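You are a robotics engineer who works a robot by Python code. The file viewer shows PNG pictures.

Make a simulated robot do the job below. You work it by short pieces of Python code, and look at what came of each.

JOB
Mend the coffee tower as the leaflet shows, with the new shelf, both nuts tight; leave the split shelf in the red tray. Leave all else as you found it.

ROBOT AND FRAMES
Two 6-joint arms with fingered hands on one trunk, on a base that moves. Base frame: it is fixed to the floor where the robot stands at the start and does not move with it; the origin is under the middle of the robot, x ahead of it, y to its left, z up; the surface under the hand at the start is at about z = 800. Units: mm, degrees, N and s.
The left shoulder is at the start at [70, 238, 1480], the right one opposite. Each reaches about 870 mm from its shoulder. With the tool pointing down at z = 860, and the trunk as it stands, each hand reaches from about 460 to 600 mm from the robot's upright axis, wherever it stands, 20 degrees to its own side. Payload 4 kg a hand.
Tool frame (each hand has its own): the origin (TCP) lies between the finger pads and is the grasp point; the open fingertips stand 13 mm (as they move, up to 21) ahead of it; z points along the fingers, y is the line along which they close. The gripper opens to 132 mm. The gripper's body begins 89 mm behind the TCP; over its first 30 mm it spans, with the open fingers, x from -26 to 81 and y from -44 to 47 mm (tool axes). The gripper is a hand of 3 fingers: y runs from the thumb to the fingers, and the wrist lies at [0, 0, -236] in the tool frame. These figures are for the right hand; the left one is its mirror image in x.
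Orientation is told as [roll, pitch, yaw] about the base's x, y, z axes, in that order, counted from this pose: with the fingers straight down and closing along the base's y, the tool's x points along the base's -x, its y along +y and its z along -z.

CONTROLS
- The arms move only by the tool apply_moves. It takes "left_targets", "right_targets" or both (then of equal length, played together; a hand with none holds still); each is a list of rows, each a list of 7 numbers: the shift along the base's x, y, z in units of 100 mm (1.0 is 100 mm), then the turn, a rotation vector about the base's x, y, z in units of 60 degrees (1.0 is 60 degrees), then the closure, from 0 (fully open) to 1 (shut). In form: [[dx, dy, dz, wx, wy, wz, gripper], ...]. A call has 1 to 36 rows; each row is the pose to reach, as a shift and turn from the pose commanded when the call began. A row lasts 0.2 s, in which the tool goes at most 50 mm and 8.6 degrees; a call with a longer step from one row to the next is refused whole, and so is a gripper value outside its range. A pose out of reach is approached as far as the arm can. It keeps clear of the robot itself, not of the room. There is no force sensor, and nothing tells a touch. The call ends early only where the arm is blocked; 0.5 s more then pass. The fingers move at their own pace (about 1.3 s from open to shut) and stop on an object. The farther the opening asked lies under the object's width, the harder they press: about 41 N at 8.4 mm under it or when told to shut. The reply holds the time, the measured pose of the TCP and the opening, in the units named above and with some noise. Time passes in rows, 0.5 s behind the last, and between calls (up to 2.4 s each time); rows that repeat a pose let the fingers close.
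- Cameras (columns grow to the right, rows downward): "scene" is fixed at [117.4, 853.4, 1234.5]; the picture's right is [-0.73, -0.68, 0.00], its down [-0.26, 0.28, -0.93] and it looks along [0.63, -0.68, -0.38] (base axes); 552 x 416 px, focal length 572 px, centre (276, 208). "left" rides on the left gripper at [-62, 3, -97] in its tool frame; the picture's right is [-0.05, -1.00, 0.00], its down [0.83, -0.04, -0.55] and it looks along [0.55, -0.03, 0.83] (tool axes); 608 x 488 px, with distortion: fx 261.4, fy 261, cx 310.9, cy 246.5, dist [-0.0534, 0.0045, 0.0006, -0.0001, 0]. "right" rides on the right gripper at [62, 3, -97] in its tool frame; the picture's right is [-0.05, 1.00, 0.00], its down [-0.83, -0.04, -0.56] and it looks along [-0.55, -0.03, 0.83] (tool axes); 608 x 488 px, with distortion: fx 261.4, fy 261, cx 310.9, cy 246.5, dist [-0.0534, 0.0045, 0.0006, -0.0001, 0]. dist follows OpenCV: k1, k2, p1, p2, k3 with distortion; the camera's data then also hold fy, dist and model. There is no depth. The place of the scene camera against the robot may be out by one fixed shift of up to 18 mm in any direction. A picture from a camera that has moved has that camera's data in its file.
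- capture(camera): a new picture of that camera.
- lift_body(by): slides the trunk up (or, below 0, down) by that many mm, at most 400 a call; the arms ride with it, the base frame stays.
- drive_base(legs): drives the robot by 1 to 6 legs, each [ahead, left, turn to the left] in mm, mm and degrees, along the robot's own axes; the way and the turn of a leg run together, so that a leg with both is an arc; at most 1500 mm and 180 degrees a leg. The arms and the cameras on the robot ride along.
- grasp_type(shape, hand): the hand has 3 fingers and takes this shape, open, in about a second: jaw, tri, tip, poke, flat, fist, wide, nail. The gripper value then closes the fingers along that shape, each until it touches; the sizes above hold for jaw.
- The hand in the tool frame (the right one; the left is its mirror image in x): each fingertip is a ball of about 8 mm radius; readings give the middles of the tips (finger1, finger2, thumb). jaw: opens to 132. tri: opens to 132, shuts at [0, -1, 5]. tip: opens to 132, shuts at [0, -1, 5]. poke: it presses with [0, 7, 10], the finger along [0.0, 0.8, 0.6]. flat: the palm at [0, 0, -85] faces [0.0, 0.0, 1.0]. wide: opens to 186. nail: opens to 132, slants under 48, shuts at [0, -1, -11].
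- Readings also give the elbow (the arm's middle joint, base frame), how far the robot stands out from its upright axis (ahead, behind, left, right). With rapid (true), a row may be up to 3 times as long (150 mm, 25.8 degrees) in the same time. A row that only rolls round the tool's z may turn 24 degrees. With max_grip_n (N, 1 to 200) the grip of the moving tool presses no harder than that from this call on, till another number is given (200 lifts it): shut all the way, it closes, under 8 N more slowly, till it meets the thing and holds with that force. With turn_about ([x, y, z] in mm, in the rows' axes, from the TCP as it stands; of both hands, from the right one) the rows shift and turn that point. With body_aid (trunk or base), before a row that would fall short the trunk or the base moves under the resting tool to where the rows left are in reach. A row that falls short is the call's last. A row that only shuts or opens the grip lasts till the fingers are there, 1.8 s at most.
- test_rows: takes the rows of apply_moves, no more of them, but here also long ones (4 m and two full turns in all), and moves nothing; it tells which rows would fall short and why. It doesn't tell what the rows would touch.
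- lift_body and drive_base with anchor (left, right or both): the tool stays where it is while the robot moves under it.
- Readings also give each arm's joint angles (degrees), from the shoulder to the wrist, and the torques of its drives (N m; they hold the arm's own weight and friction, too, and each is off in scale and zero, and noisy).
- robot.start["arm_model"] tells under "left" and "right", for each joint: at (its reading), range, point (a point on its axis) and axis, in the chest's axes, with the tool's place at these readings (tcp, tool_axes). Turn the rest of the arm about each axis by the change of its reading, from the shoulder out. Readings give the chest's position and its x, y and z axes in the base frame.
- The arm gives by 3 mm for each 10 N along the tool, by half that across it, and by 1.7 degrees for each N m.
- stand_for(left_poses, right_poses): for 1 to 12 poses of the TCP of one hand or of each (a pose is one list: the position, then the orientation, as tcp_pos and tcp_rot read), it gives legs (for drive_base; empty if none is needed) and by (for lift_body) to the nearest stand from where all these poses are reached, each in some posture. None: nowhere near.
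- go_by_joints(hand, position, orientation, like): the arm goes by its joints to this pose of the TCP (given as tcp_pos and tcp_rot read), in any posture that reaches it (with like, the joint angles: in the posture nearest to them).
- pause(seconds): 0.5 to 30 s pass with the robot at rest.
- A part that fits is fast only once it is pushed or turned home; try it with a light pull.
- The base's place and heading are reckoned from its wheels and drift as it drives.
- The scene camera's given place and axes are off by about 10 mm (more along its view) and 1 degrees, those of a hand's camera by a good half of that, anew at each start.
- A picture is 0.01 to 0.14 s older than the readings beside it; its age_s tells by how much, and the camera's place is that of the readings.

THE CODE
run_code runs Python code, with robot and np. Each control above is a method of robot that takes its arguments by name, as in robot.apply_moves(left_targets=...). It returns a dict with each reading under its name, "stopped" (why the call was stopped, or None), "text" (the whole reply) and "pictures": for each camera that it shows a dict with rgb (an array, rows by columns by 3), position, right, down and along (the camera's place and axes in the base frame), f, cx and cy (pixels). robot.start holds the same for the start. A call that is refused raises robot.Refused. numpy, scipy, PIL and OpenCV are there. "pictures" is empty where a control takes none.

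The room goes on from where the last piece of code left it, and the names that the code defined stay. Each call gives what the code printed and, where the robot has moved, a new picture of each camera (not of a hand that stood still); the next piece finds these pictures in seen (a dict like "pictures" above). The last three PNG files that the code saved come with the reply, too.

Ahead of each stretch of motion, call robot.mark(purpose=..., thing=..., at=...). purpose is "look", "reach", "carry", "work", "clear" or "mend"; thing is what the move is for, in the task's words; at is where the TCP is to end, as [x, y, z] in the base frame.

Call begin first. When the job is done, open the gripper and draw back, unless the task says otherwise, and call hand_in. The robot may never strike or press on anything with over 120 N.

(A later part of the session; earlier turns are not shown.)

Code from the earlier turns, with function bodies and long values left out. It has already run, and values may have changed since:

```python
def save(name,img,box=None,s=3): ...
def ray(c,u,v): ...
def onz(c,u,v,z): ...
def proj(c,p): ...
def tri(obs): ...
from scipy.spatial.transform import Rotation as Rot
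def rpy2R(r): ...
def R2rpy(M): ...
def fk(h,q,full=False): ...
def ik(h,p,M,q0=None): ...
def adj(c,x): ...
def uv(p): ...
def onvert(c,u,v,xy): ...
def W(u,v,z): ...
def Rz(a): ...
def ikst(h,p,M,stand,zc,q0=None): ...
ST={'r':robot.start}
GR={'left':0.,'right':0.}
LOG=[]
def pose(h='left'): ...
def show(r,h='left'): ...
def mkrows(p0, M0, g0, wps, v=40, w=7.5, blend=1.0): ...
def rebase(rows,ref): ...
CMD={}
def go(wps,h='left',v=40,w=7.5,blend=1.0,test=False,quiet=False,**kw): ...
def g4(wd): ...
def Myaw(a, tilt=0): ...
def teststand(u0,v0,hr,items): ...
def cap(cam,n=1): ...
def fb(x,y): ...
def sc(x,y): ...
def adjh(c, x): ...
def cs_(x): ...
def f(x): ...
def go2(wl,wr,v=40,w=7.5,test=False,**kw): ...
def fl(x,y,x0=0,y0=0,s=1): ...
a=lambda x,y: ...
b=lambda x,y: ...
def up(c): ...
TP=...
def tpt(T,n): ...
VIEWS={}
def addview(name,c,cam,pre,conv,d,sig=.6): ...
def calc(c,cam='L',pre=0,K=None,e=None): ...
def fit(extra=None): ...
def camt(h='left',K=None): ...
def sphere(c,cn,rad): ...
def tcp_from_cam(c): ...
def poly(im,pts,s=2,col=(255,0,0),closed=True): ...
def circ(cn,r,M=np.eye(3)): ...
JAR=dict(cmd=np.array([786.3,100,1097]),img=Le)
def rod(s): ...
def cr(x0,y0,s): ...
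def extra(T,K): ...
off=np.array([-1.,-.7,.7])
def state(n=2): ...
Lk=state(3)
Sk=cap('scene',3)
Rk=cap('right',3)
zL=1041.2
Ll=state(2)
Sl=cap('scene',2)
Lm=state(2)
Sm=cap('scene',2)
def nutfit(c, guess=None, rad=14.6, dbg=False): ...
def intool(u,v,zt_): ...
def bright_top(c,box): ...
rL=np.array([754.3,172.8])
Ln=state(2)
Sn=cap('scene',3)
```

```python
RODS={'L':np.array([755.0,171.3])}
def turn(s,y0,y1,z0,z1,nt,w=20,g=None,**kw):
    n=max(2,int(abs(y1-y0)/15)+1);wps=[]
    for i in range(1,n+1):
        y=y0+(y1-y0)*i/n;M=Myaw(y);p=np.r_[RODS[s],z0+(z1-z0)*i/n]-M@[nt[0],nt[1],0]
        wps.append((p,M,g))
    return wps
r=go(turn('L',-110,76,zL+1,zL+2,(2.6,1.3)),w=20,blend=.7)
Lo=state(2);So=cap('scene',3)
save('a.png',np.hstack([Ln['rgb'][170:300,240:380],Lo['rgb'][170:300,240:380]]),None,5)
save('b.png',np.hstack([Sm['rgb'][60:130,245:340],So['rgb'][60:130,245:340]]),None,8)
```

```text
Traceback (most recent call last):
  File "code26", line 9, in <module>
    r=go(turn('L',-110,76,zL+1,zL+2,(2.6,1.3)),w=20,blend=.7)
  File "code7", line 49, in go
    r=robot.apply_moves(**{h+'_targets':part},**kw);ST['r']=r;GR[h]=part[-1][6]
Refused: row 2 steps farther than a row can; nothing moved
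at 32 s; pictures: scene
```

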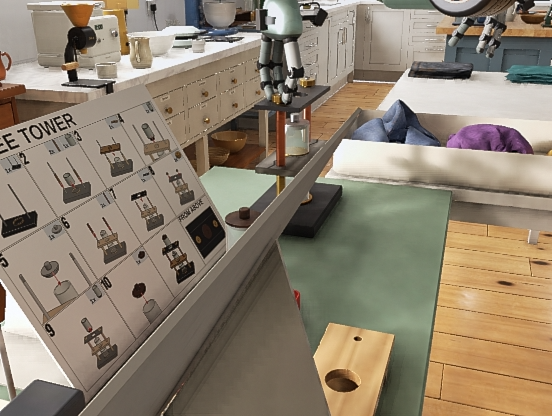

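```python
def gorows(poses,h='left',**kw):
    # explicit list of (p,M,g), one per row
    while poses:
        p0,M0=CMD[h];part=poses[:36];poses=poses[36:];rows=[];prev=np.zeros(3)
        for p,M,g in part:
            rv=Rot.from_matrix(M@M0.T).as_rotvec();a=np.linalg.norm(rv)
            if a>1e-6:
                alt=rv/a*(a-2*np.pi)
                if np.linalg.norm(alt-prev)<np.linalg.norm(rv-prev): rv=alt
            prev=rv;rows.append([float(x) for x in [*((p-p0)/100),*(np.degrees(rv)/60),g]])
        r=robot.apply_moves(**{h+'_targets':rows},**kw);ST['r']=r;CMD[h]=(np.array(part[-1][0],float),part[-1][1]);GR[h]=part[-1][2]
        if r['stopped']: print('STOPPED',r['text']);CMD.pop(h);break
    LOG.append(r);return r
def screwposes(s,y0,y1,z0,z1,nt,g,step=22,first=7):
    sg=np.sign(y1-y0);ys=[y0+sg*first]
    n=int(np.ceil(abs(y1-ys[0])/step));ys+=list(np.linspace(ys[0],y1,n+1)[1:])
    return [(np.r_[RODS[s],z0+(z1-z0)*(y-y0)/(y1-y0)]-Myaw(y)@[nt[0],nt[1],0],Myaw(y),g) for y in ys]
for step in (22,16,12,8.4):
    try:
        r=gorows(screwposes('L',-110,76,zL+1,zL+2,(2.6,1.3),1.0,step));print('step',step);show(r);break
    except robot.Refused as e: print(step,e)
Lo=state(2);So=cap('scene',3)
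save('a.png',np.hstack([Ln['rgb'][170:300,240:380],Lo['rgb'][170:300,240:380]]),None,5)
save('b.png',np.hstack([Sm['rgb'][60:130,245:340],So['rgb'][60:130,245:340]]),None,8)
```

```text
step 22
t 34.1 left pos [ 757.2  172.5 1043.5] uv [ 763.2 -143.7 1043.5] rot [0.3, 0.0, 76.1] w 23.1 stopped None
  q [33.2, 3.0, 0.0, 71.7, 2.6, -105.1, 165.5] tq [18.04, 2.19, 0.92, 7.94, -0.47, 0.4, 0.06] tips [[-12.5, 15.0, 3.8], [10.9, 18.7, 5.3], [-0.3, -19.9, 2.4]] chest [176.1, -86.3, 1479.8]
  cam-tcp [ 756.6   172.99 1043.43] rpy [ 0.35  0.13 76.2 ] minus cmd [-0.29 -0.51  0.23] drot [-0.05  0.37  0.2 ]
at 34 s; pictures: scene, left, a.png, b.png
```

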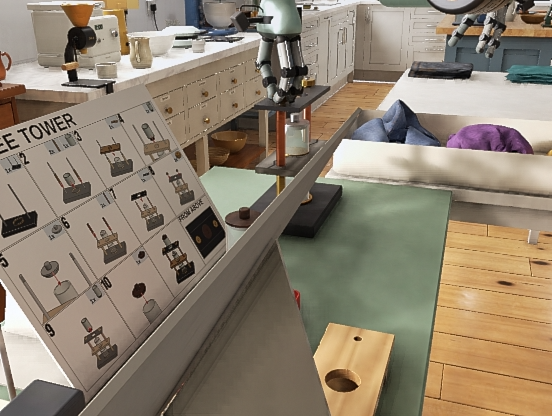

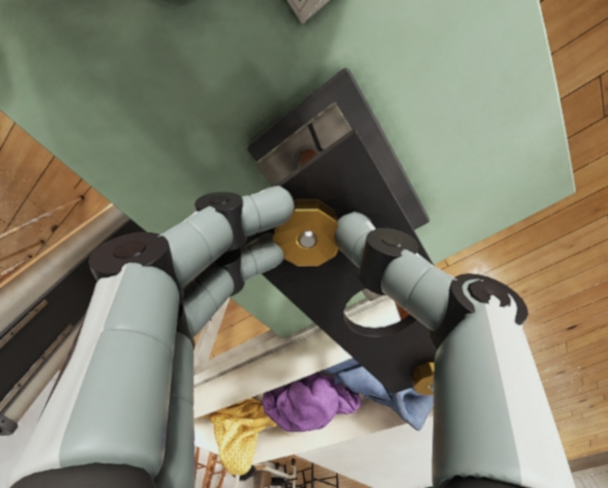

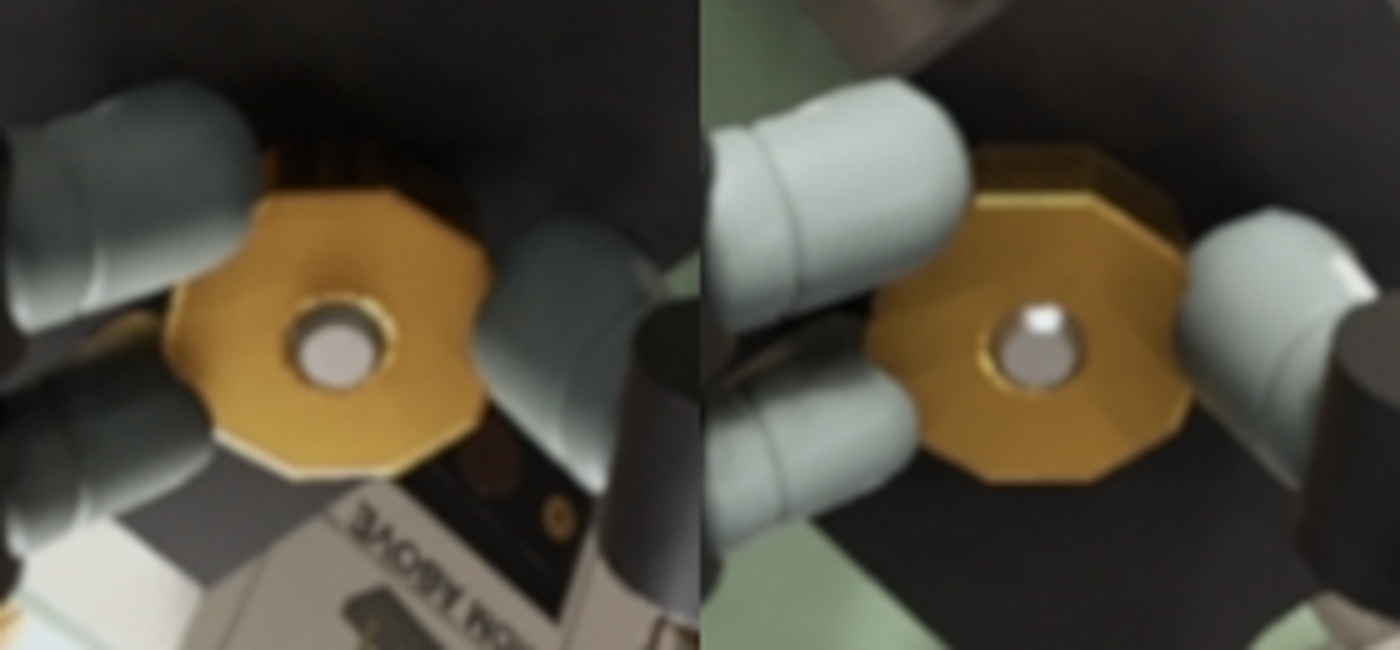

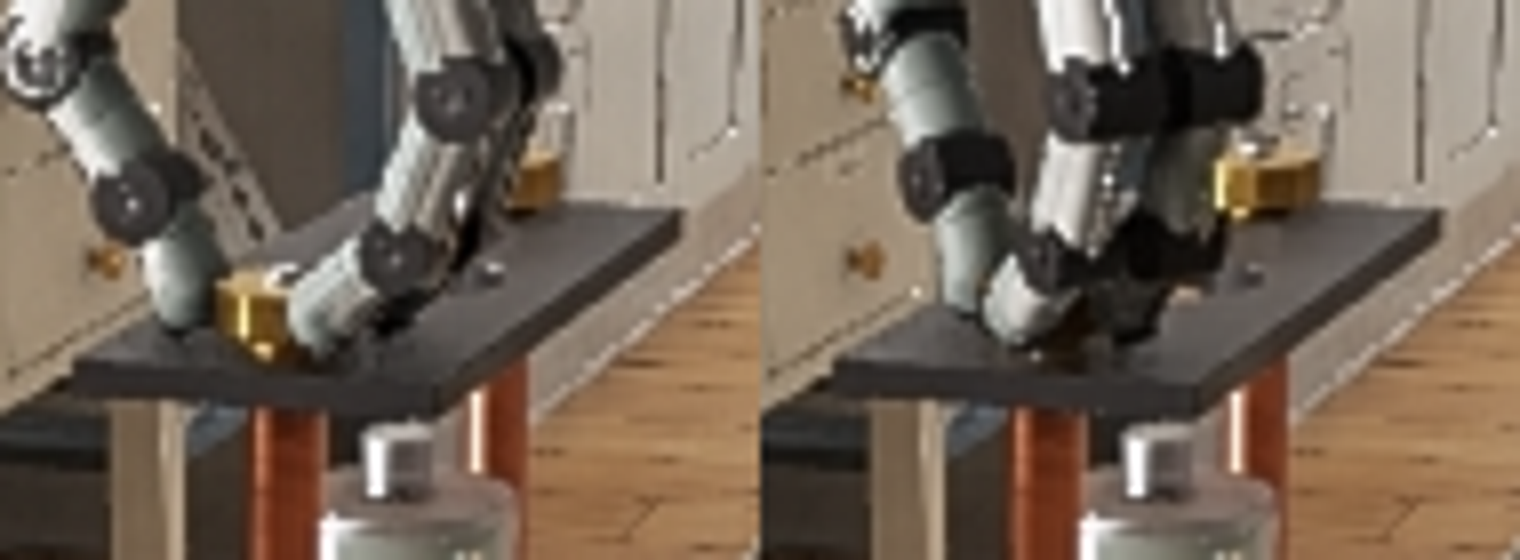

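```python
def rewind(s,y0,y1,z,wd=42):
    p0,M0=CMD['left'];pc=np.r_[RODS[s],z]
    ps=[(p0,M0,g4(wd))]+screwposes(s,y0,y1,z,z,(0,0),g4(wd),23)
    return gorows(ps)
r=rewind('L',76,-254,1043);show(r)
Lp=state(3);Sp=cap('scene',4)
save('a.png',np.hstack([Lk['rgb'][170:300,240:380],Lp['rgb'][170:300,240:380]]),None,5)
save('b.png',np.hstack([Sk['rgb'][80:115,260:305],Sp['rgb'][80:115,260:305]]),None,16)
```

```text
t 38.8 left pos [ 754.6  170.9 1043.4] uv [ 760.2 -144.2 1043.4] rot [0.4, 0.0, 106.0] w 42.4 stopped None
  q [32.8, 2.8, 0.0, 72.6, 2.5, -105.6, -164.7] tq [15.4, 1.35, 1.01, 6.73, 0.15, -0.09, 0.04] tips [[-11.6, 29.1, 4.8], [11.9, 28.8, 5.5], [-0.1, -30.3, 4.2]] chest [176.3, -86.0, 1479.8]
  cam-tcp [ 753.59  170.79 1044.59] rpy [  0.38   0.19 105.85] minus cmd [-1.41 -0.51  1.59] drot [-0.29  0.31 -0.15]
at 39 s; pictures: scene, left, a.png, b.png
```

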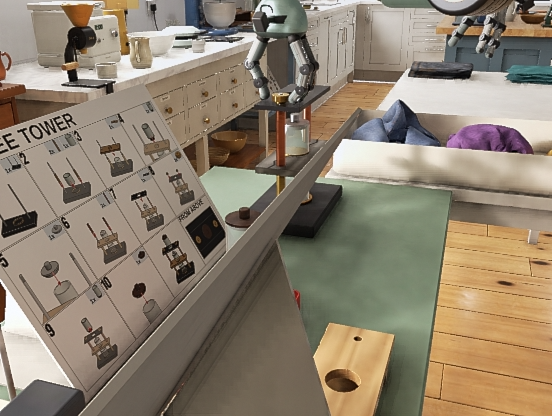

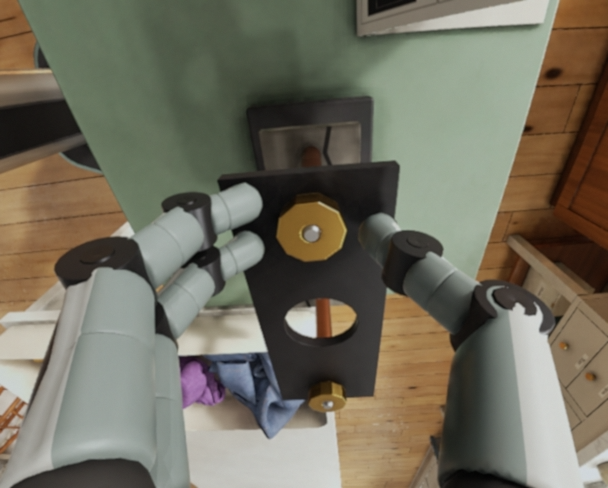

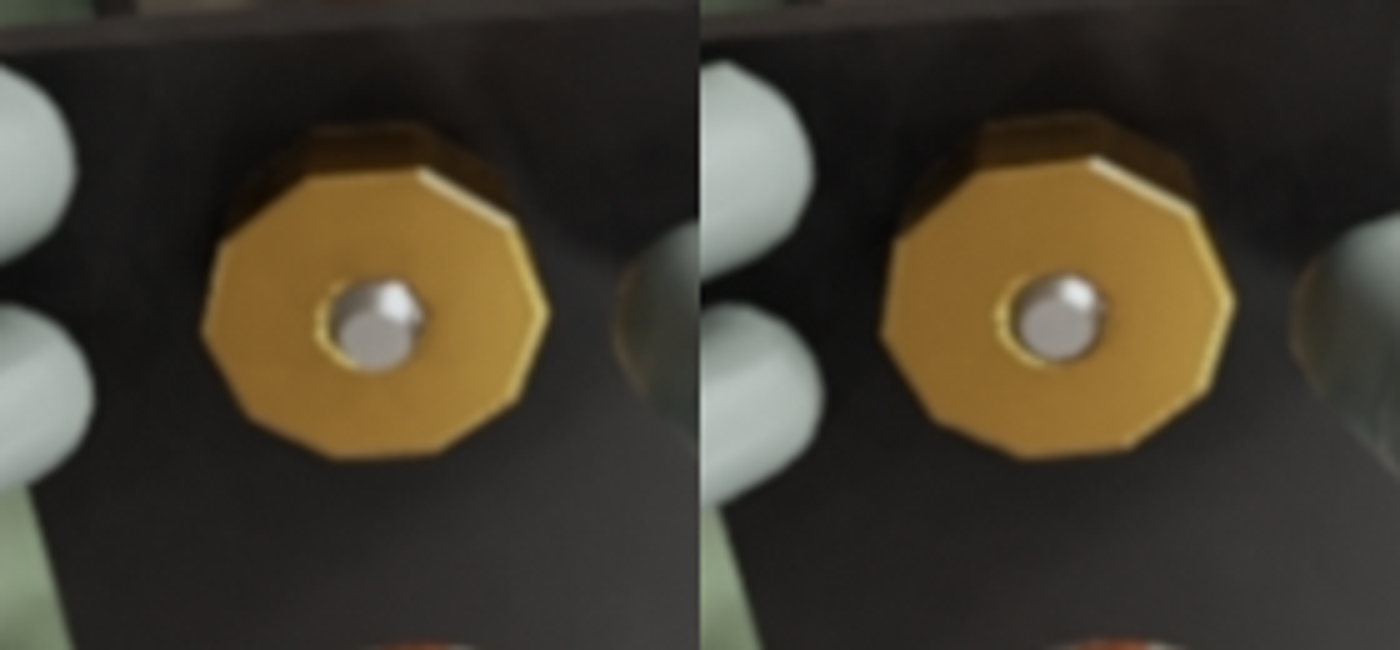

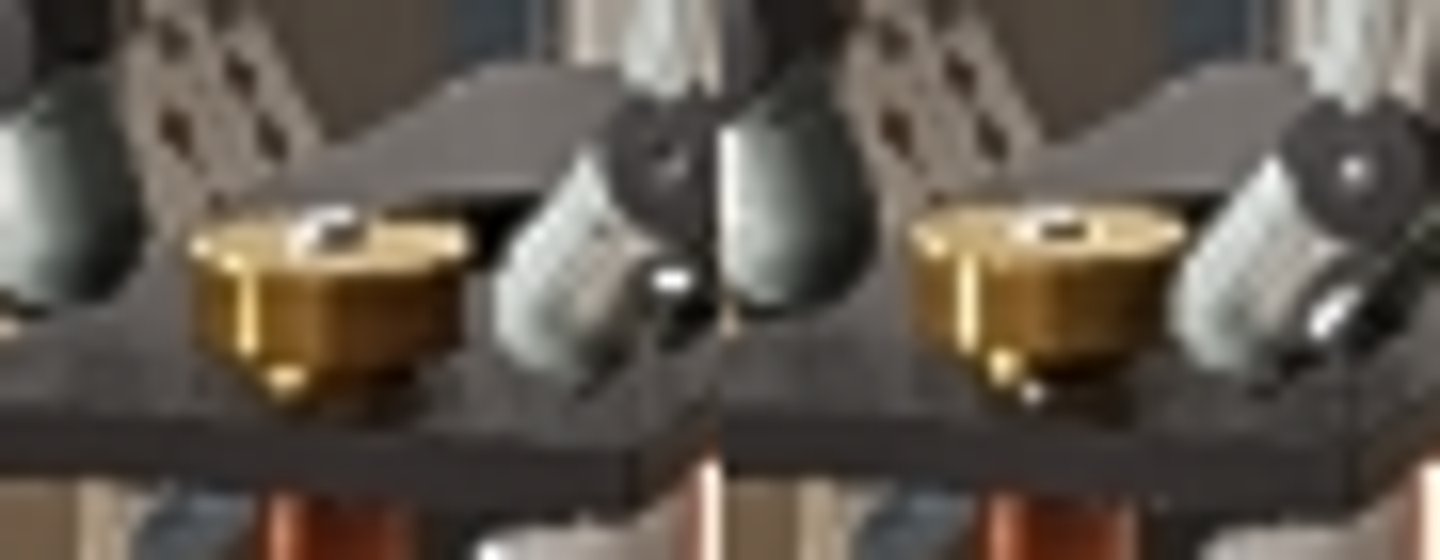

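```python
def grip(force,**kw):
    p0,M0=CMD['left'];return gorows([(p0,M0,1.0)],max_grip_n=force)
def tipcentre(r):
    t=np.array(r['left_fingertips'])[:,:2];A=2*(t[1:]-t[0]);b=(t[1:]**2).sum(1)-(t[0]**2).sum();c=np.linalg.solve(A,b);return c,np.linalg.norm(t[0]-c)
NZ={'L':1042.35};TURNS={'L':330.}
def stroke(s,y0,y1,pull=1.5,force=18):
    z=NZ[s]-.3
    r=gorows([(np.r_[RODS[s],z],Myaw(y0),g4(34)),(np.r_[RODS[s],z],Myaw(y0),1.0)],max_grip_n=force)
    c,R_=tipcentre(r);print('gripped',c,round(R_,1),r['left_joint torques'])
    dz=1.25*(y1-y0)/360
    r=gorows(screwposes(s,y0,y1,z,z+dz+pull,np.clip(c*.7,-2,2),1.0));NZ[s]+=dz;TURNS[s]+=y1-y0
    print('turned',TURNS[s],NZ[s],r['left_joint torques'],tipcentre(r)[0]);return state(2)
Lq=stroke('L',-254,76)
save('a.png',np.hstack([Lo['rgb'][170:300,240:380],Lq['rgb'][170:300,240:380]]),None,5)
```

```text
gripped [ 0.2 -0.1] 20.7 [17.5, 1.66, 0.98, 7.35, 0.05, 0.3, -0.07]
turned 660.0 1043.4958333333332 [17.21, 1.33, 1.03, 6.99, 0.2, -0.13, 0.02] [-1.2 -0.9]
  cam-tcp [ 755.26  172.65 1043.63] rpy [ 0.37  0.13 76.01] minus cmd [ 0.3   1.17 -1.07] drot [-0.04  0.39  0.01]
at 45 s; pictures: scene, left, a.png
```

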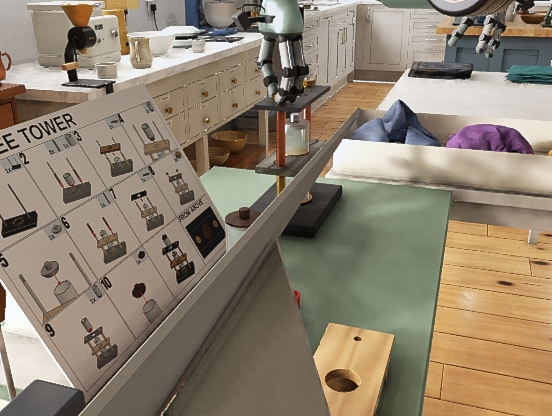

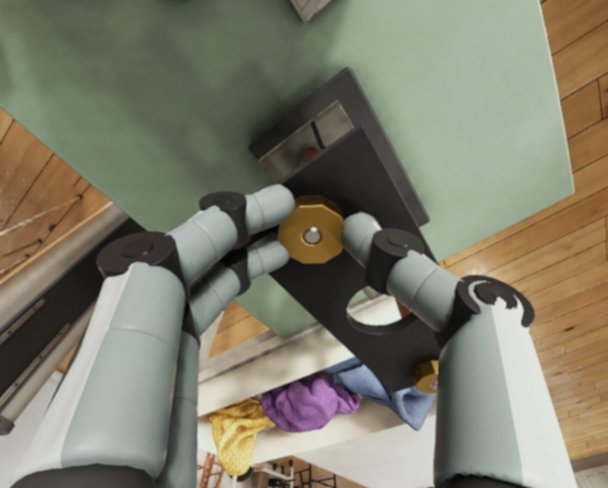

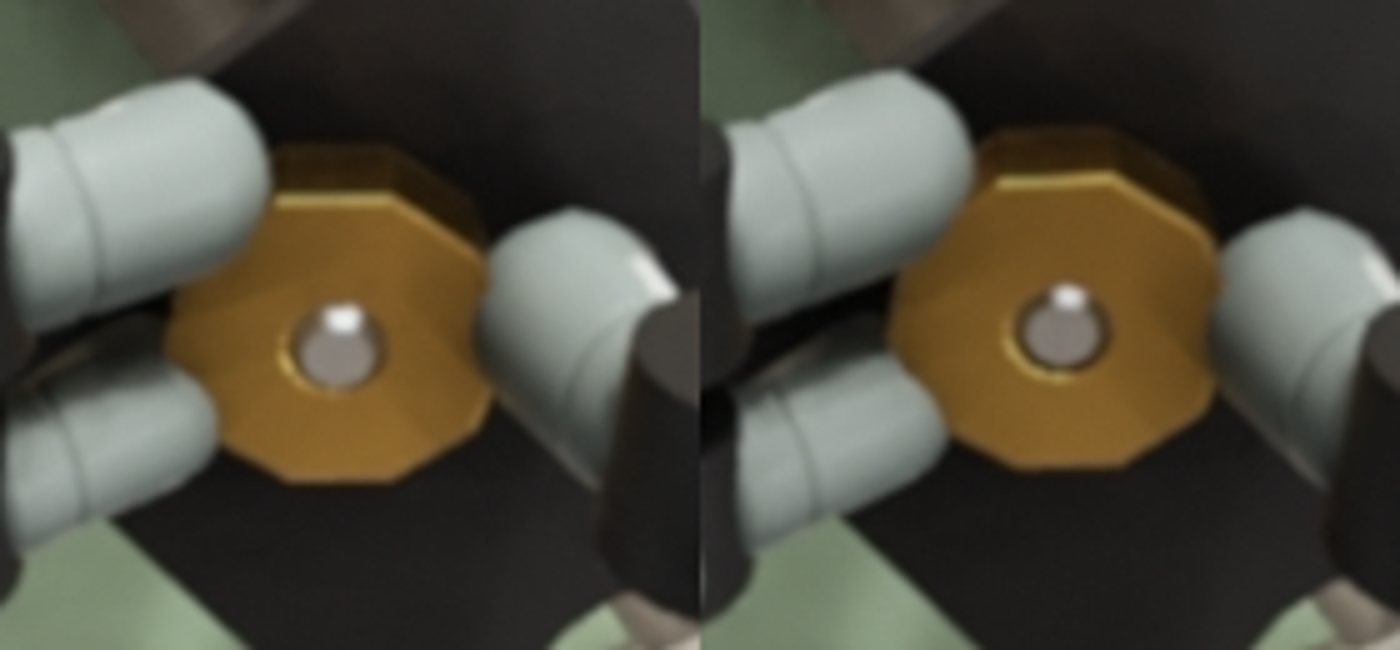

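```python
p0,M0=CMD['left']
r=gorows([(p0+[0,0,2.5],M0,1.0)]);show(r);Lr=state(2)
save('a.png',np.hstack([Lq['rgb'][170:300,240:380],Lr['rgb'][170:300,240:380]]),None,5)
```

```text
t 45.4 left pos [ 754.7  170.9 1044.2] uv [ 760.3 -144.2 1044.2] rot [0.4, 0.2, 75.7] w 21.1 stopped None
  q [32.8, 2.7, 0.0, 72.8, 2.4, -106.0, 165.3] tq [19.48, 0.51, 0.88, 9.28, 0.26, 0.21, 0.0] tips [[-11.9, 15.7, 5.5], [12.4, 16.7, 4.8], [-0.9, -21.4, 4.1]] chest [177.5, -84.6, 1479.1]
  cam-tcp [ 754.87  173.23 1044.88] rpy [ 0.49  0.37 75.93] minus cmd [-0.09  1.75 -2.32] drot [-0.24  0.57 -0.08]
at 45 s; pictures: scene, a.png
```

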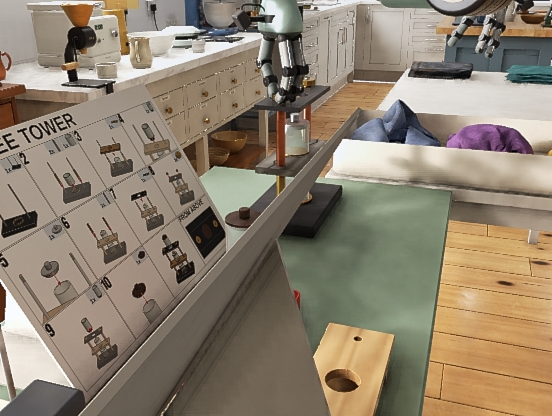

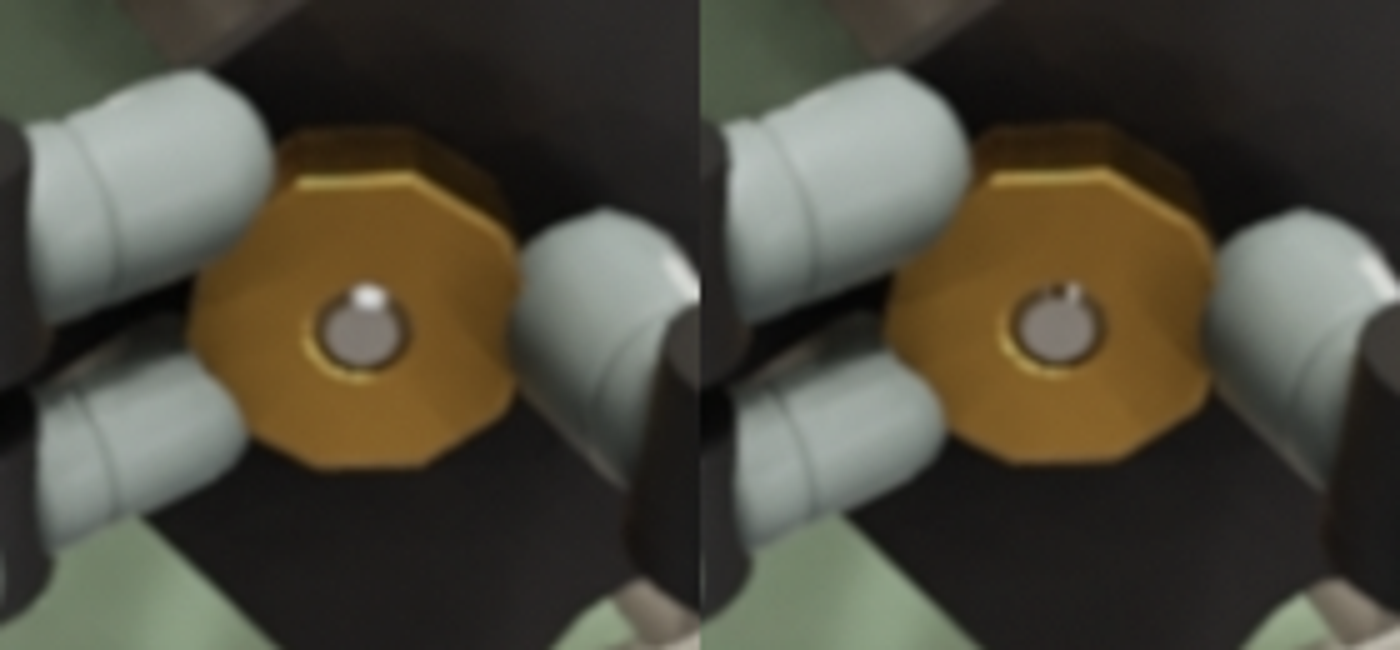

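```python
ims=[]
for k in range(3):
    rewind('L',76,-254,NZ['L']-.3)
    c=stroke('L',-254,76,pull=3.5);ims.append(c['rgb'][170:300,240:380])
    if ST['r']['left_joint torques'][3]<7.5: print('free?');break
save('a.png',np.hstack(ims),None,3.5)
```

```text
gripped [ 1. -0.] 20.3 [17.06, 1.69, 0.72, 7.56, -0.29, 0.46, -0.05]
turned 990.0 1044.6416666666664 [19.31, 1.65, 0.67, 8.28, -0.2, 0.13, -0.05] [ 1.3 -0.6]
  cam-tcp [ 754.68  171.66 1044.73] rpy [ 0.46  0.33 76.05] minus cmd [-0.47 -0.29 -3.11] drot [-0.21  0.52  0.05]
gripped [ 1.2 -2.5] 23.2 [16.73, 1.09, 1.05, 6.73, -0.06, 0.37, 0.0]
turned 1320.0 1045.7874999999997 [18.83, 2.67, 1.03, 8.62, -0.21, -0.6, 0.03] [ 0.8 -1.6]
  cam-tcp [ 753.57  172.65 1046.43] rpy [ 0.32  0.5  75.89] minus cmd [ 0.06  0.14 -2.56] drot [-0.41  0.43 -0.11]
gripped [ 0.2 -0.6] 20.9 [17.52, 1.61, 0.85, 7.25, 0.02, 0.49, 0.0]
turned 1650.0 1046.933333333333 [16.25, 1.07, 0.85, 6.5, 0.04, -0.08, 0.01] [ 0.4 -1. ]
  cam-tcp [ 754.7   172.28 1050.66] rpy [ 0.33  0.43 76.28] minus cmd [0.05 0.77 0.52] drot [-0.34  0.42  0.28]
free?
at 76 s; pictures: scene, left, a.png
```

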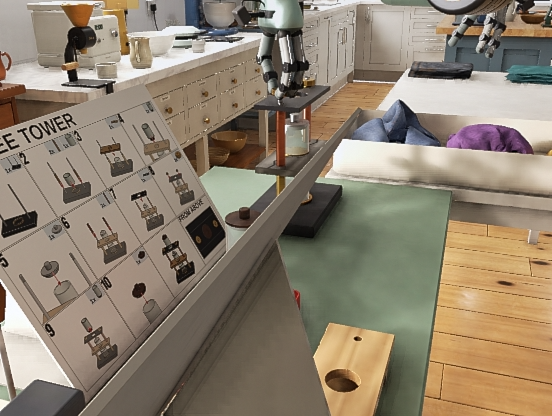

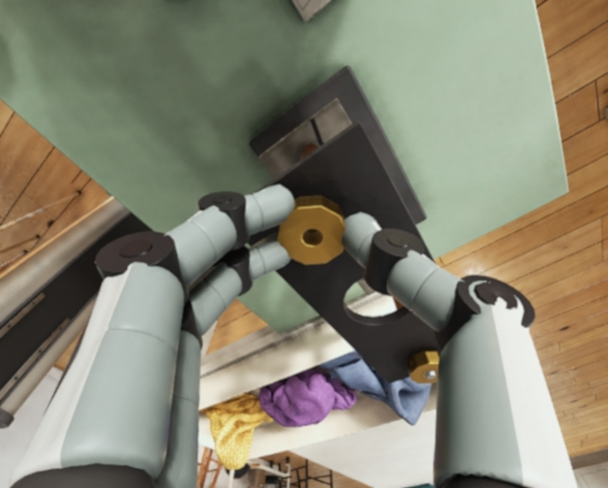

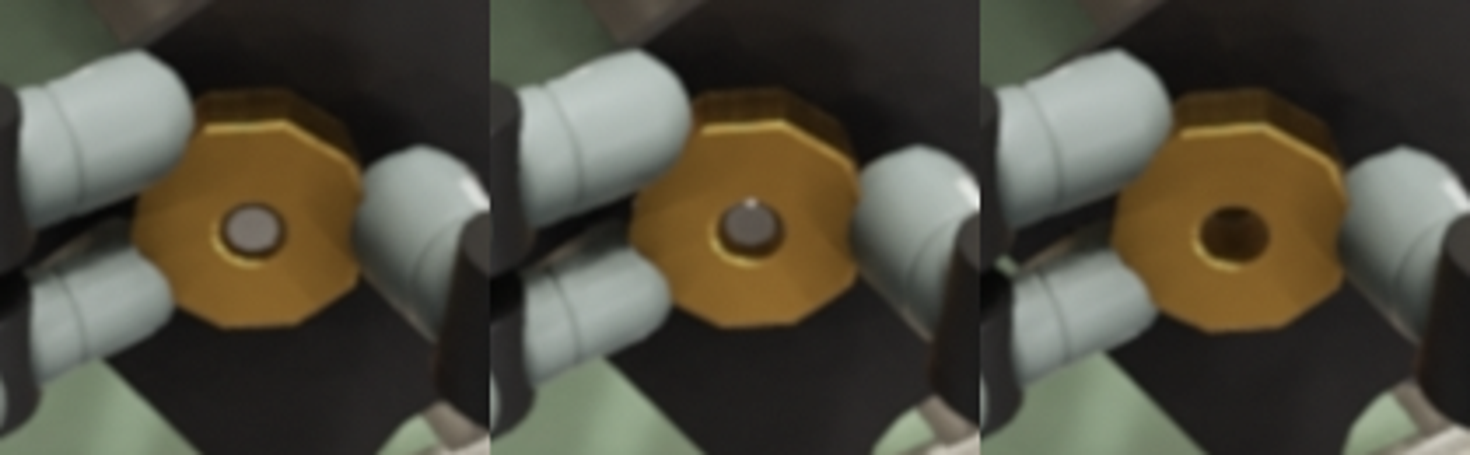

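```python
NP={'L':W(548,70,0)[:2],'R':W(548,-50,0)[:2]};print(NP)
p0,M0=CMD['left'];yN=-90
wp=[([*p0[:2],1066],None,None,8),([700,195,1070],Myaw(45),None),([560,270,960],Myaw(-20),None),([*NP['L'],860],Myaw(yN),None),([*NP['L'],824],None,None,15),([*NP['L'],814.3],None,None,4)]
if go(wp,test=True,w=8.3):
    robot.mark(purpose='carry',thing='left nut',at=[*NP['L'],814.3])
    r=go(wp,w=8.3);Ls=state(2);Ss=cap('scene',3)
    save('a.png',Ls['rgb'],(200,140,420,320),4)
    save('b.png',Ss['rgb'],(290,220,450,380),5)
```

```text
{'L': array([474.6, 282.7]), 'R': array([522.5, 172.7])}
29 every row is in reach
left fingertips at the last pose, as now bent (base frame): [[490.0, 271.0, 809.0], [491.0, 295.0, 809.0], [454.0, 283.0, 811.0]]
t 82.8 left pos [476.3 282.7 814. ] uv [549.5  69.3 814. ] rot [0.1, 0.3, -89.9] w 21.4 stopped None
  q [-16.7, 20.8, 0.0, 86.8, 20.9, -70.1, -0.8] tq [4.69, 4.37, 0.99, 5.03, 0.19, 0.04, -0.06] tips [[-12.3, 15.0, 5.5], [12.3, 14.9, 4.9], [0.1, -22.0, 3.8]] chest [174.4, -83.6, 1478.6]
  cam-tcp [476.95 282.95 815.45] rpy [  0.09   0.33 -89.9 ] minus cmd [2.31 0.25 1.15] drot [ 0.33 -0.09  0.1 ]
at 83 s; pictures: scene, left, a.png, b.png
```

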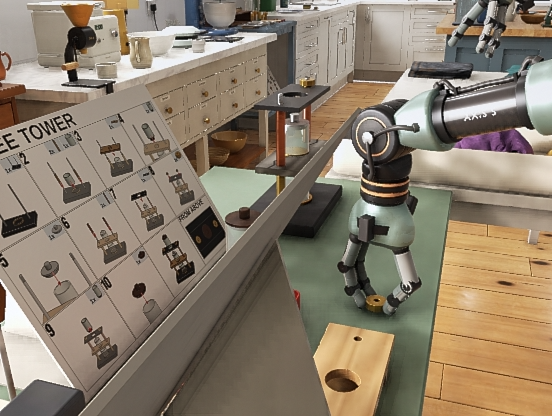

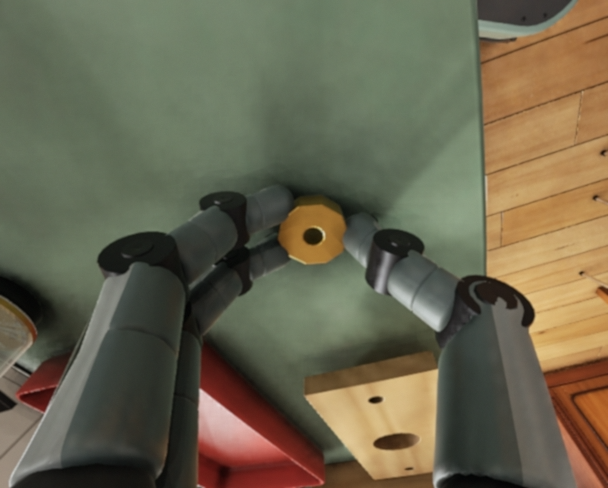

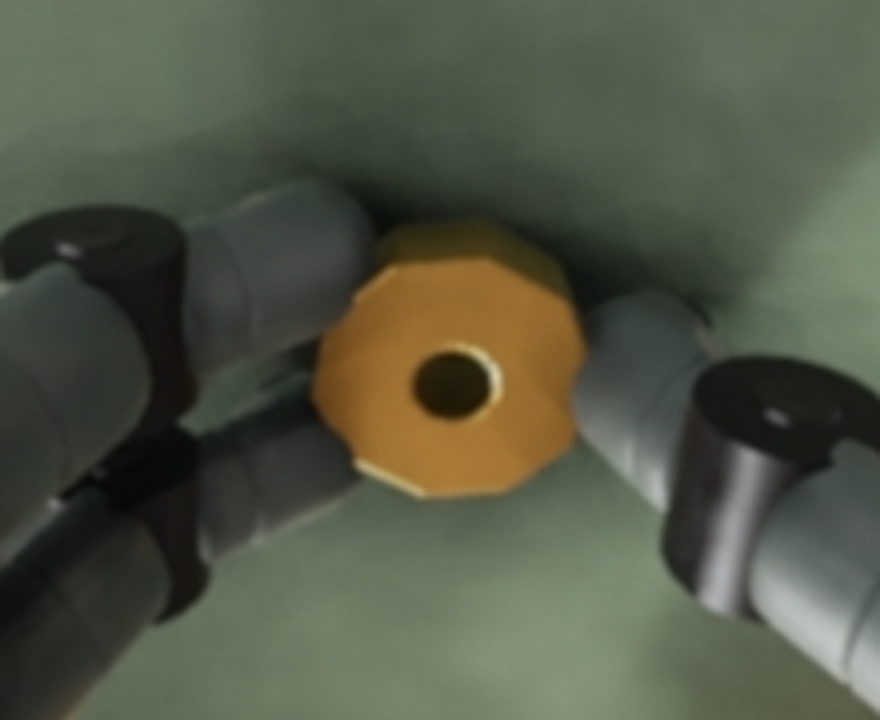

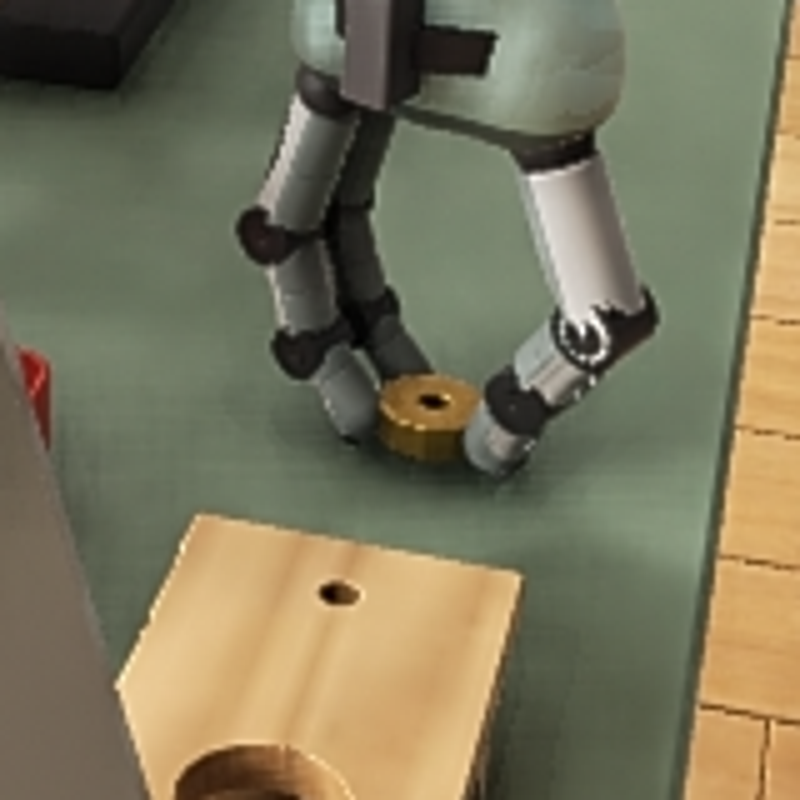

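```python
PARK={'nutL':(np.array([476.3,282.9,814.6]),yN,Ls)}
p0,M0=CMD['left']
wp1=[(p0+[0,0,.7],None,g4(42)),(p0+[0,0,35],None,None,20)]
wp2=[([650,160,1015],Myaw(-165),None),([735,85,1078],Myaw(-215),g4(46)),([819,26,1068],Myaw(-262),None)]
if go(wp1+wp2,test=True,w=8.3):
    robot.mark(purpose='clear',thing='left nut',at=list(p0+[0,0,35]))
    go(wp1,quiet=True,blend=.5);Lt=cap('left',2)
    robot.mark(purpose='reach',thing='right nut',at=[819,26,1042])
    r=go(wp2,w=8.3);Lu=state(3)
    save('a.png',Lu['rgb'],(150,40,500,380),3.5)
    save('b.png',Ln['rgb'],(60,0,460,330),3.5)
```

```text
27 every row is in reach
left fingertips at the last pose, as now bent (base frame): [[803.0, 36.0, 1063.0], [807.0, 12.0, 1063.0], [842.0, 29.0, 1064.0]]
t 90.5 left pos [ 820.    26.3 1066.7] uv [ 762.5 -302.9 1066.7] rot [0.5, 0.0, 98.3] w 46.6 stopped None
  q [51.6, -12.3, 0.0, 42.7, -7.5, -95.3, -162.5] tq [18.2, -1.8, 0.97, 6.73, 0.17, -0.11, -0.06] tips [[-11.9, 30.3, 5.4], [12.8, 30.5, 4.8], [-0.4, -31.9, 3.8]] chest [176.5, -85.6, 1480.3]
  cam-tcp [ 819.66   27.37 1067.59] rpy [ 0.49  0.11 98.24] minus cmd [ 0.66  1.37 -0.41] drot [-0.18  0.47  0.24]
at 91 s; pictures: scene, left, a.png, b.png
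```

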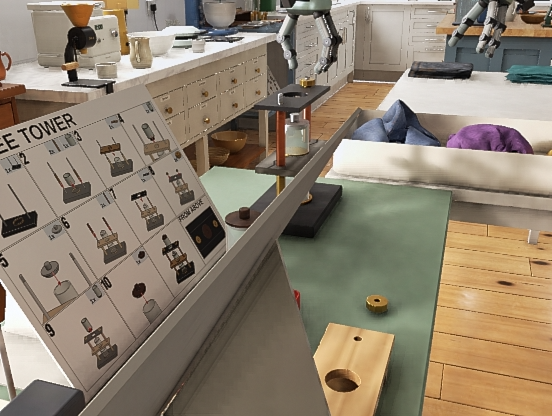

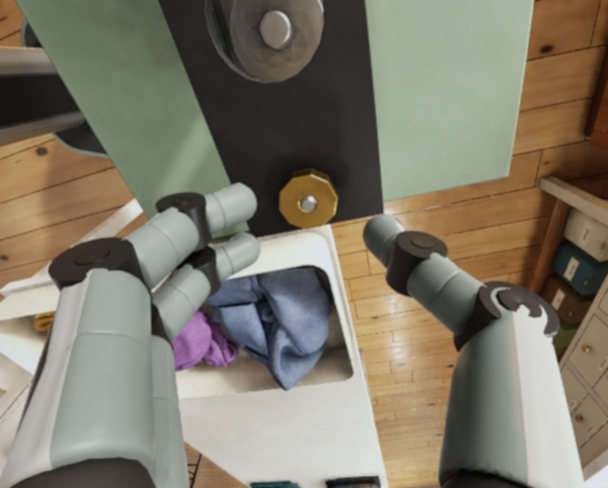

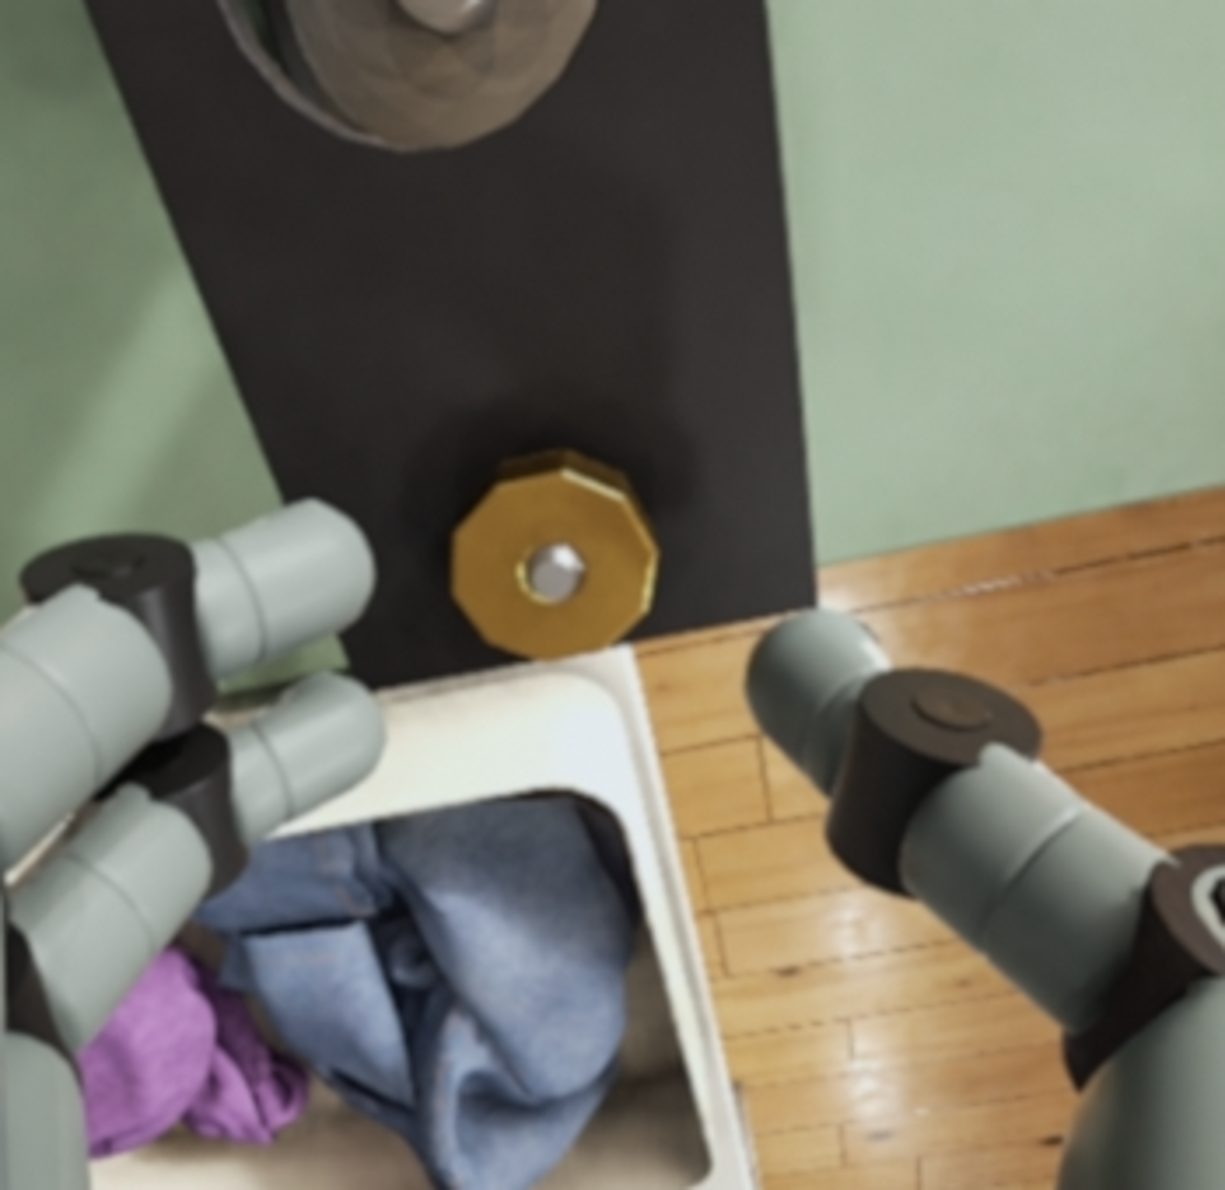

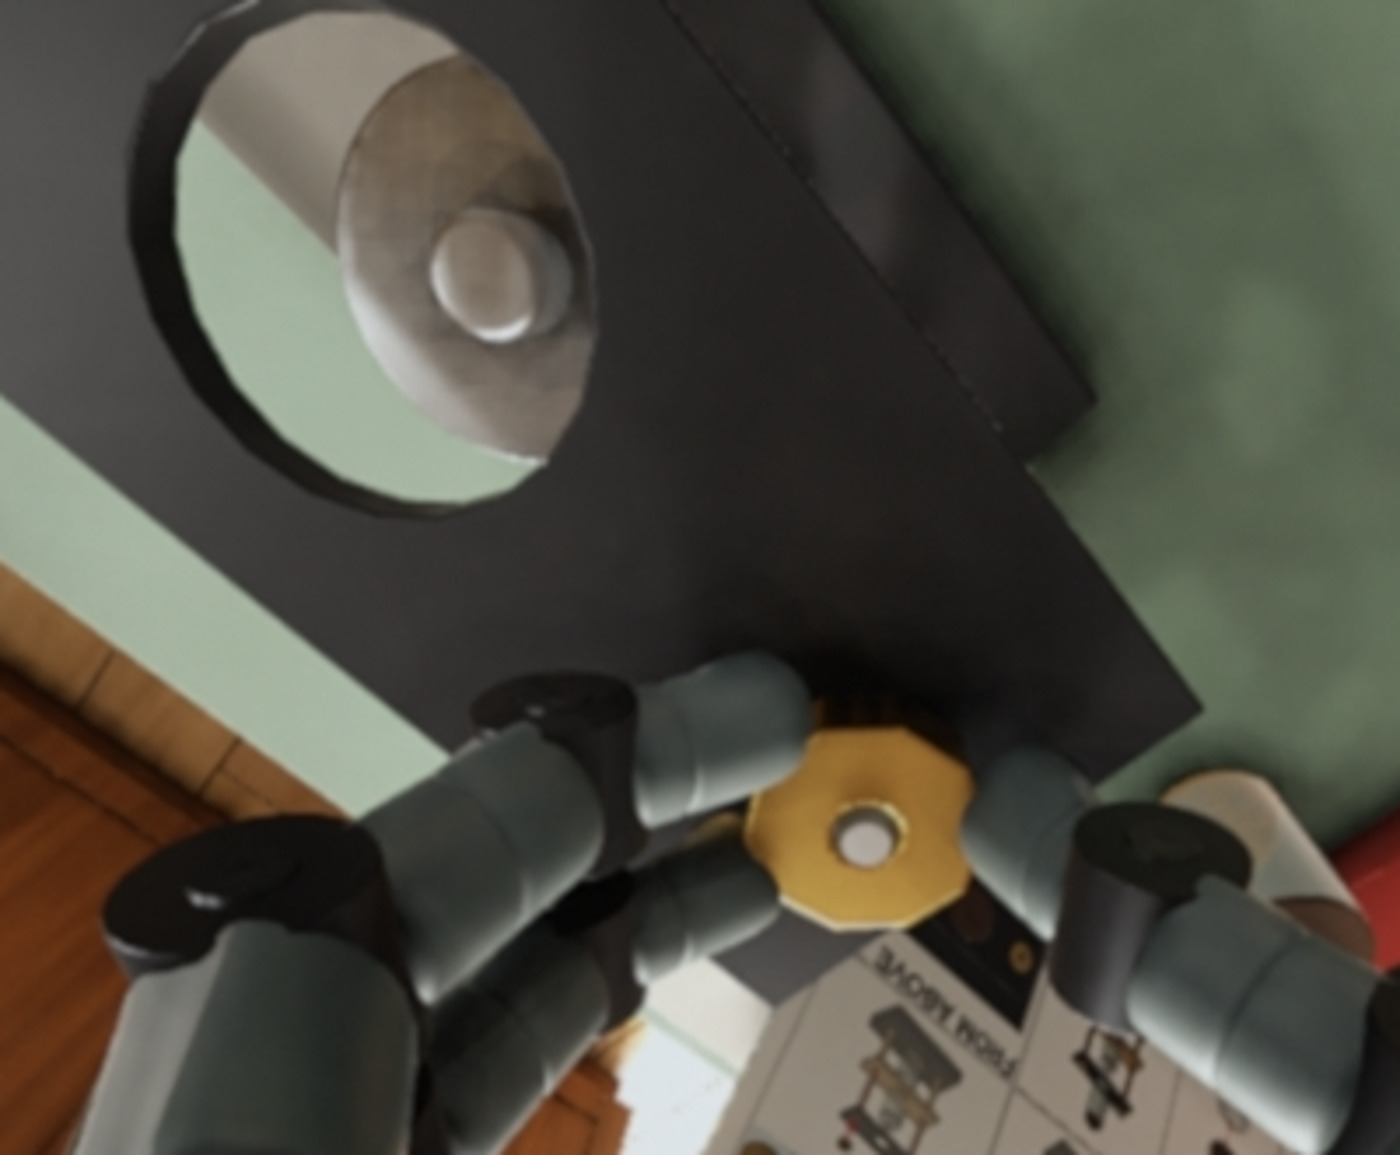

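```python
addview('Lu',Lu,'L',0,cr(150,40,3.5),dict(zn_R=(554,566),zr_R=(552,575),p_FR=(816,608)))
addview('Ln',Ln,'L',0,cr(60,0,3.5),dict(p_NL=(1203,710),p_FL=(778,1005),b_NL=(1098,401),zr_L=(864,843)))
addview('Lp',Lp,'L',0,cr(240,170,5),dict(zr_L=(1056-700,325)))
addview('Lo',Lo,'L',0,cr(240,170,5),dict(zr_L=(1038-700,357)))
fit(extra);print(rod('L'),rod('R'),onz(calc(Lu),*cr(150,40,3.5)(554,566),TP['zn']))
```

```text
Lc rms 0.55 e [ 0.2  0.1 -0.2  0.1  0.  -0. ] [('s_FR', array([1.5, 0.3]))]
Rc rms 0.39 e [-0.  -0.1 -0.2 -0.1  0.  -0. ] [('b_NR', array([ 1.5, -0. ]))]
Lb rms 0.6 e [ 0.  -0.1  0.2 -0.  -0.1 -0.1] [('s_NL', array([-0.4, -1.7])), ('b_FL', array([0. , 1.5]))]
Rb rms 0.45 e [-0.   0.1  0.1  0.1 -0.   0. ] []
Sa rms 0.27 e [-0.  0. -0.  0.  0.  0.] []
Ld rms 0.63 e [-0.4  0.3  0.2  0.   0.   0. ] [('p_FR', array([1.4, 0.1])), ('zn_R', array([0.1, 1.4]))]
Lj rms 0.3 e [ 0.2 -0.2  0.2 -0.  -0.   0. ] []
Le rms 0.39 e [ 0.3 -0.1 -0.  -0.  -0.  -0. ] []
Lk rms 0.97 e [-0.6 -1.1  0.7 -0.   0.1  0.2] [('p_FR', array([1.4, 0.4])), ('b_FL', array([-0.3, -1.8])), ('zn_L', array([-0.4,  1.8])), ('zr_L', array([0.2, 1.4]))]
Lu rms 0.57 e [ 0.  -1.5  0.3 -0.1  0.   0. ] []
Ln rms 0.84 e [ 0.   0.1 -0.   0.   0.  -0.1] [('p_FL', array([-1.7,  0.1]))]
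Lp rms 0.23 e [ 0.3  0.7 -0.2  0.  -0.   0. ] []
Lo rms 0.25 e [-0.3  0.7 -0.3  0.   0.  -0. ] []
{'cx': (786.0, 0.4), 'cy': (99.6, 0.5), 'yaw': (23.9, 0.2), 'zt': (801.3, 1.2), 'zb': (820.7, 1.4), 'bw': (68.6, 0.5), 'bl': (108.3, 0.6), 'zs': (916.0, 1.4), 'sw': (39.5, 0.3), 'sl': (100.5, 0.6), 'zp': (1025.4, 1.6), 'pw': (39.6, 0.2), 'pl': (99.9, 0.5), 'rs': (78.3, 0.4), 'zn': (1039.0, 1.6), 'zr': (1041.5, 1.7), 'zk': (1129.3, 1.9), 'zl': (1114.7, 2.0), 'zj': (1029.1, 1.7), 'zc': (920.6, 1.5), 'zg': (827.0, 1.7)}
{'L': array([-0.66,  1.03,  5.49, -0.51,  0.34,  0.14]), 'R': array([ 4.92, -3.04, 15.98,  0.32,  0.17,  0.09]), 'S': array([ -5.57,   5.43, -16.63,  -0.73,  -0.33,   0.39]), 'odo': array([-0.02,  0.44, -0.03])} sdL [0.38 1.05 1.92 0.1  0.13 0.14]
[754.3 171.1] [817.7  28. ] [ 817.8   30.3 1039. ]
at 91 s; pictures: none, as the robot has not moved
```

```python
RODS['R']=np.array([818.3,28.6]);NZ['R']=1041.8;TURNS['R']=0.
robot.mark(purpose='reach',thing='right nut',at=[*RODS['R'],1041.5])
r=go([([*RODS['R'],1041.5],Myaw(-265),g4(42),9)]);Lv=state(3)
robot.mark(purpose='work',thing='right nut (unscrew)',at=[*RODS['R'],1048])
Lw=stroke('R',-265,65,pull=.5,force=22);show(ST['r'])
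save('a.png',np.hstack([Lv['rgb'][170:300,240:380],Lw['rgb'][170:300,240:380]]),None,5)
```

```text
t 92.0 left pos [ 819.4   30.2 1041.3] uv [ 763.5 -299.  1041.3] rot [0.2, 0.0, 95.0] w 41.7 stopped None
  q [51.2, -11.8, 0.0, 38.9, -7.2, -90.8, -165.6] tq [19.02, -2.39, 0.99, 6.37, 0.07, 0.0, -0.03] tips [[-13.1, 29.3, 5.6], [12.3, 28.8, 5.8], [-0.2, -29.4, 3.9]] chest [176.5, -85.5, 1480.3]
  cam-tcp [ 818.01   29.8  1042.5 ] rpy [ 0.32  0.1  95.14] minus cmd [-0.29  1.2   1.  ] drot [-0.13  0.31  0.14]
gripped [0.9 1.5] 20.8 [18.14, -3.47, 1.01, 6.19, 0.51, -0.39, 0.01]
turned 330.0 1042.9458333333332 [18.44, -1.84, 0.97, 5.89, 0.22, -0.7, 0.03] [2.  0.8]
  cam-tcp [ 819.54   31.75 1042.94] rpy [ 0.21  0.23 65.2 ] minus cmd [ 0.03  3.04 -0.21] drot [-0.12  0.28  0.2 ]
t 97.4 left pos [ 820.4   29.4 1042.7] uv [ 764.1 -300.2 1042.7] rot [0.2, 0.1, 65.4] w 24.0 stopped None
  q [51.5, -11.7, 0.0, 38.5, -7.2, -90.6, 164.7] tq [18.44, -1.84, 0.97, 5.89, 0.22, -0.7, 0.03] tips [[-12.5, 14.9, 3.8], [12.6, 18.1, 5.6], [-0.1, -19.3, 3.1]] chest [177.0, -85.3, 1480.3]
at 97 s; pictures: scene, left, a.png
```

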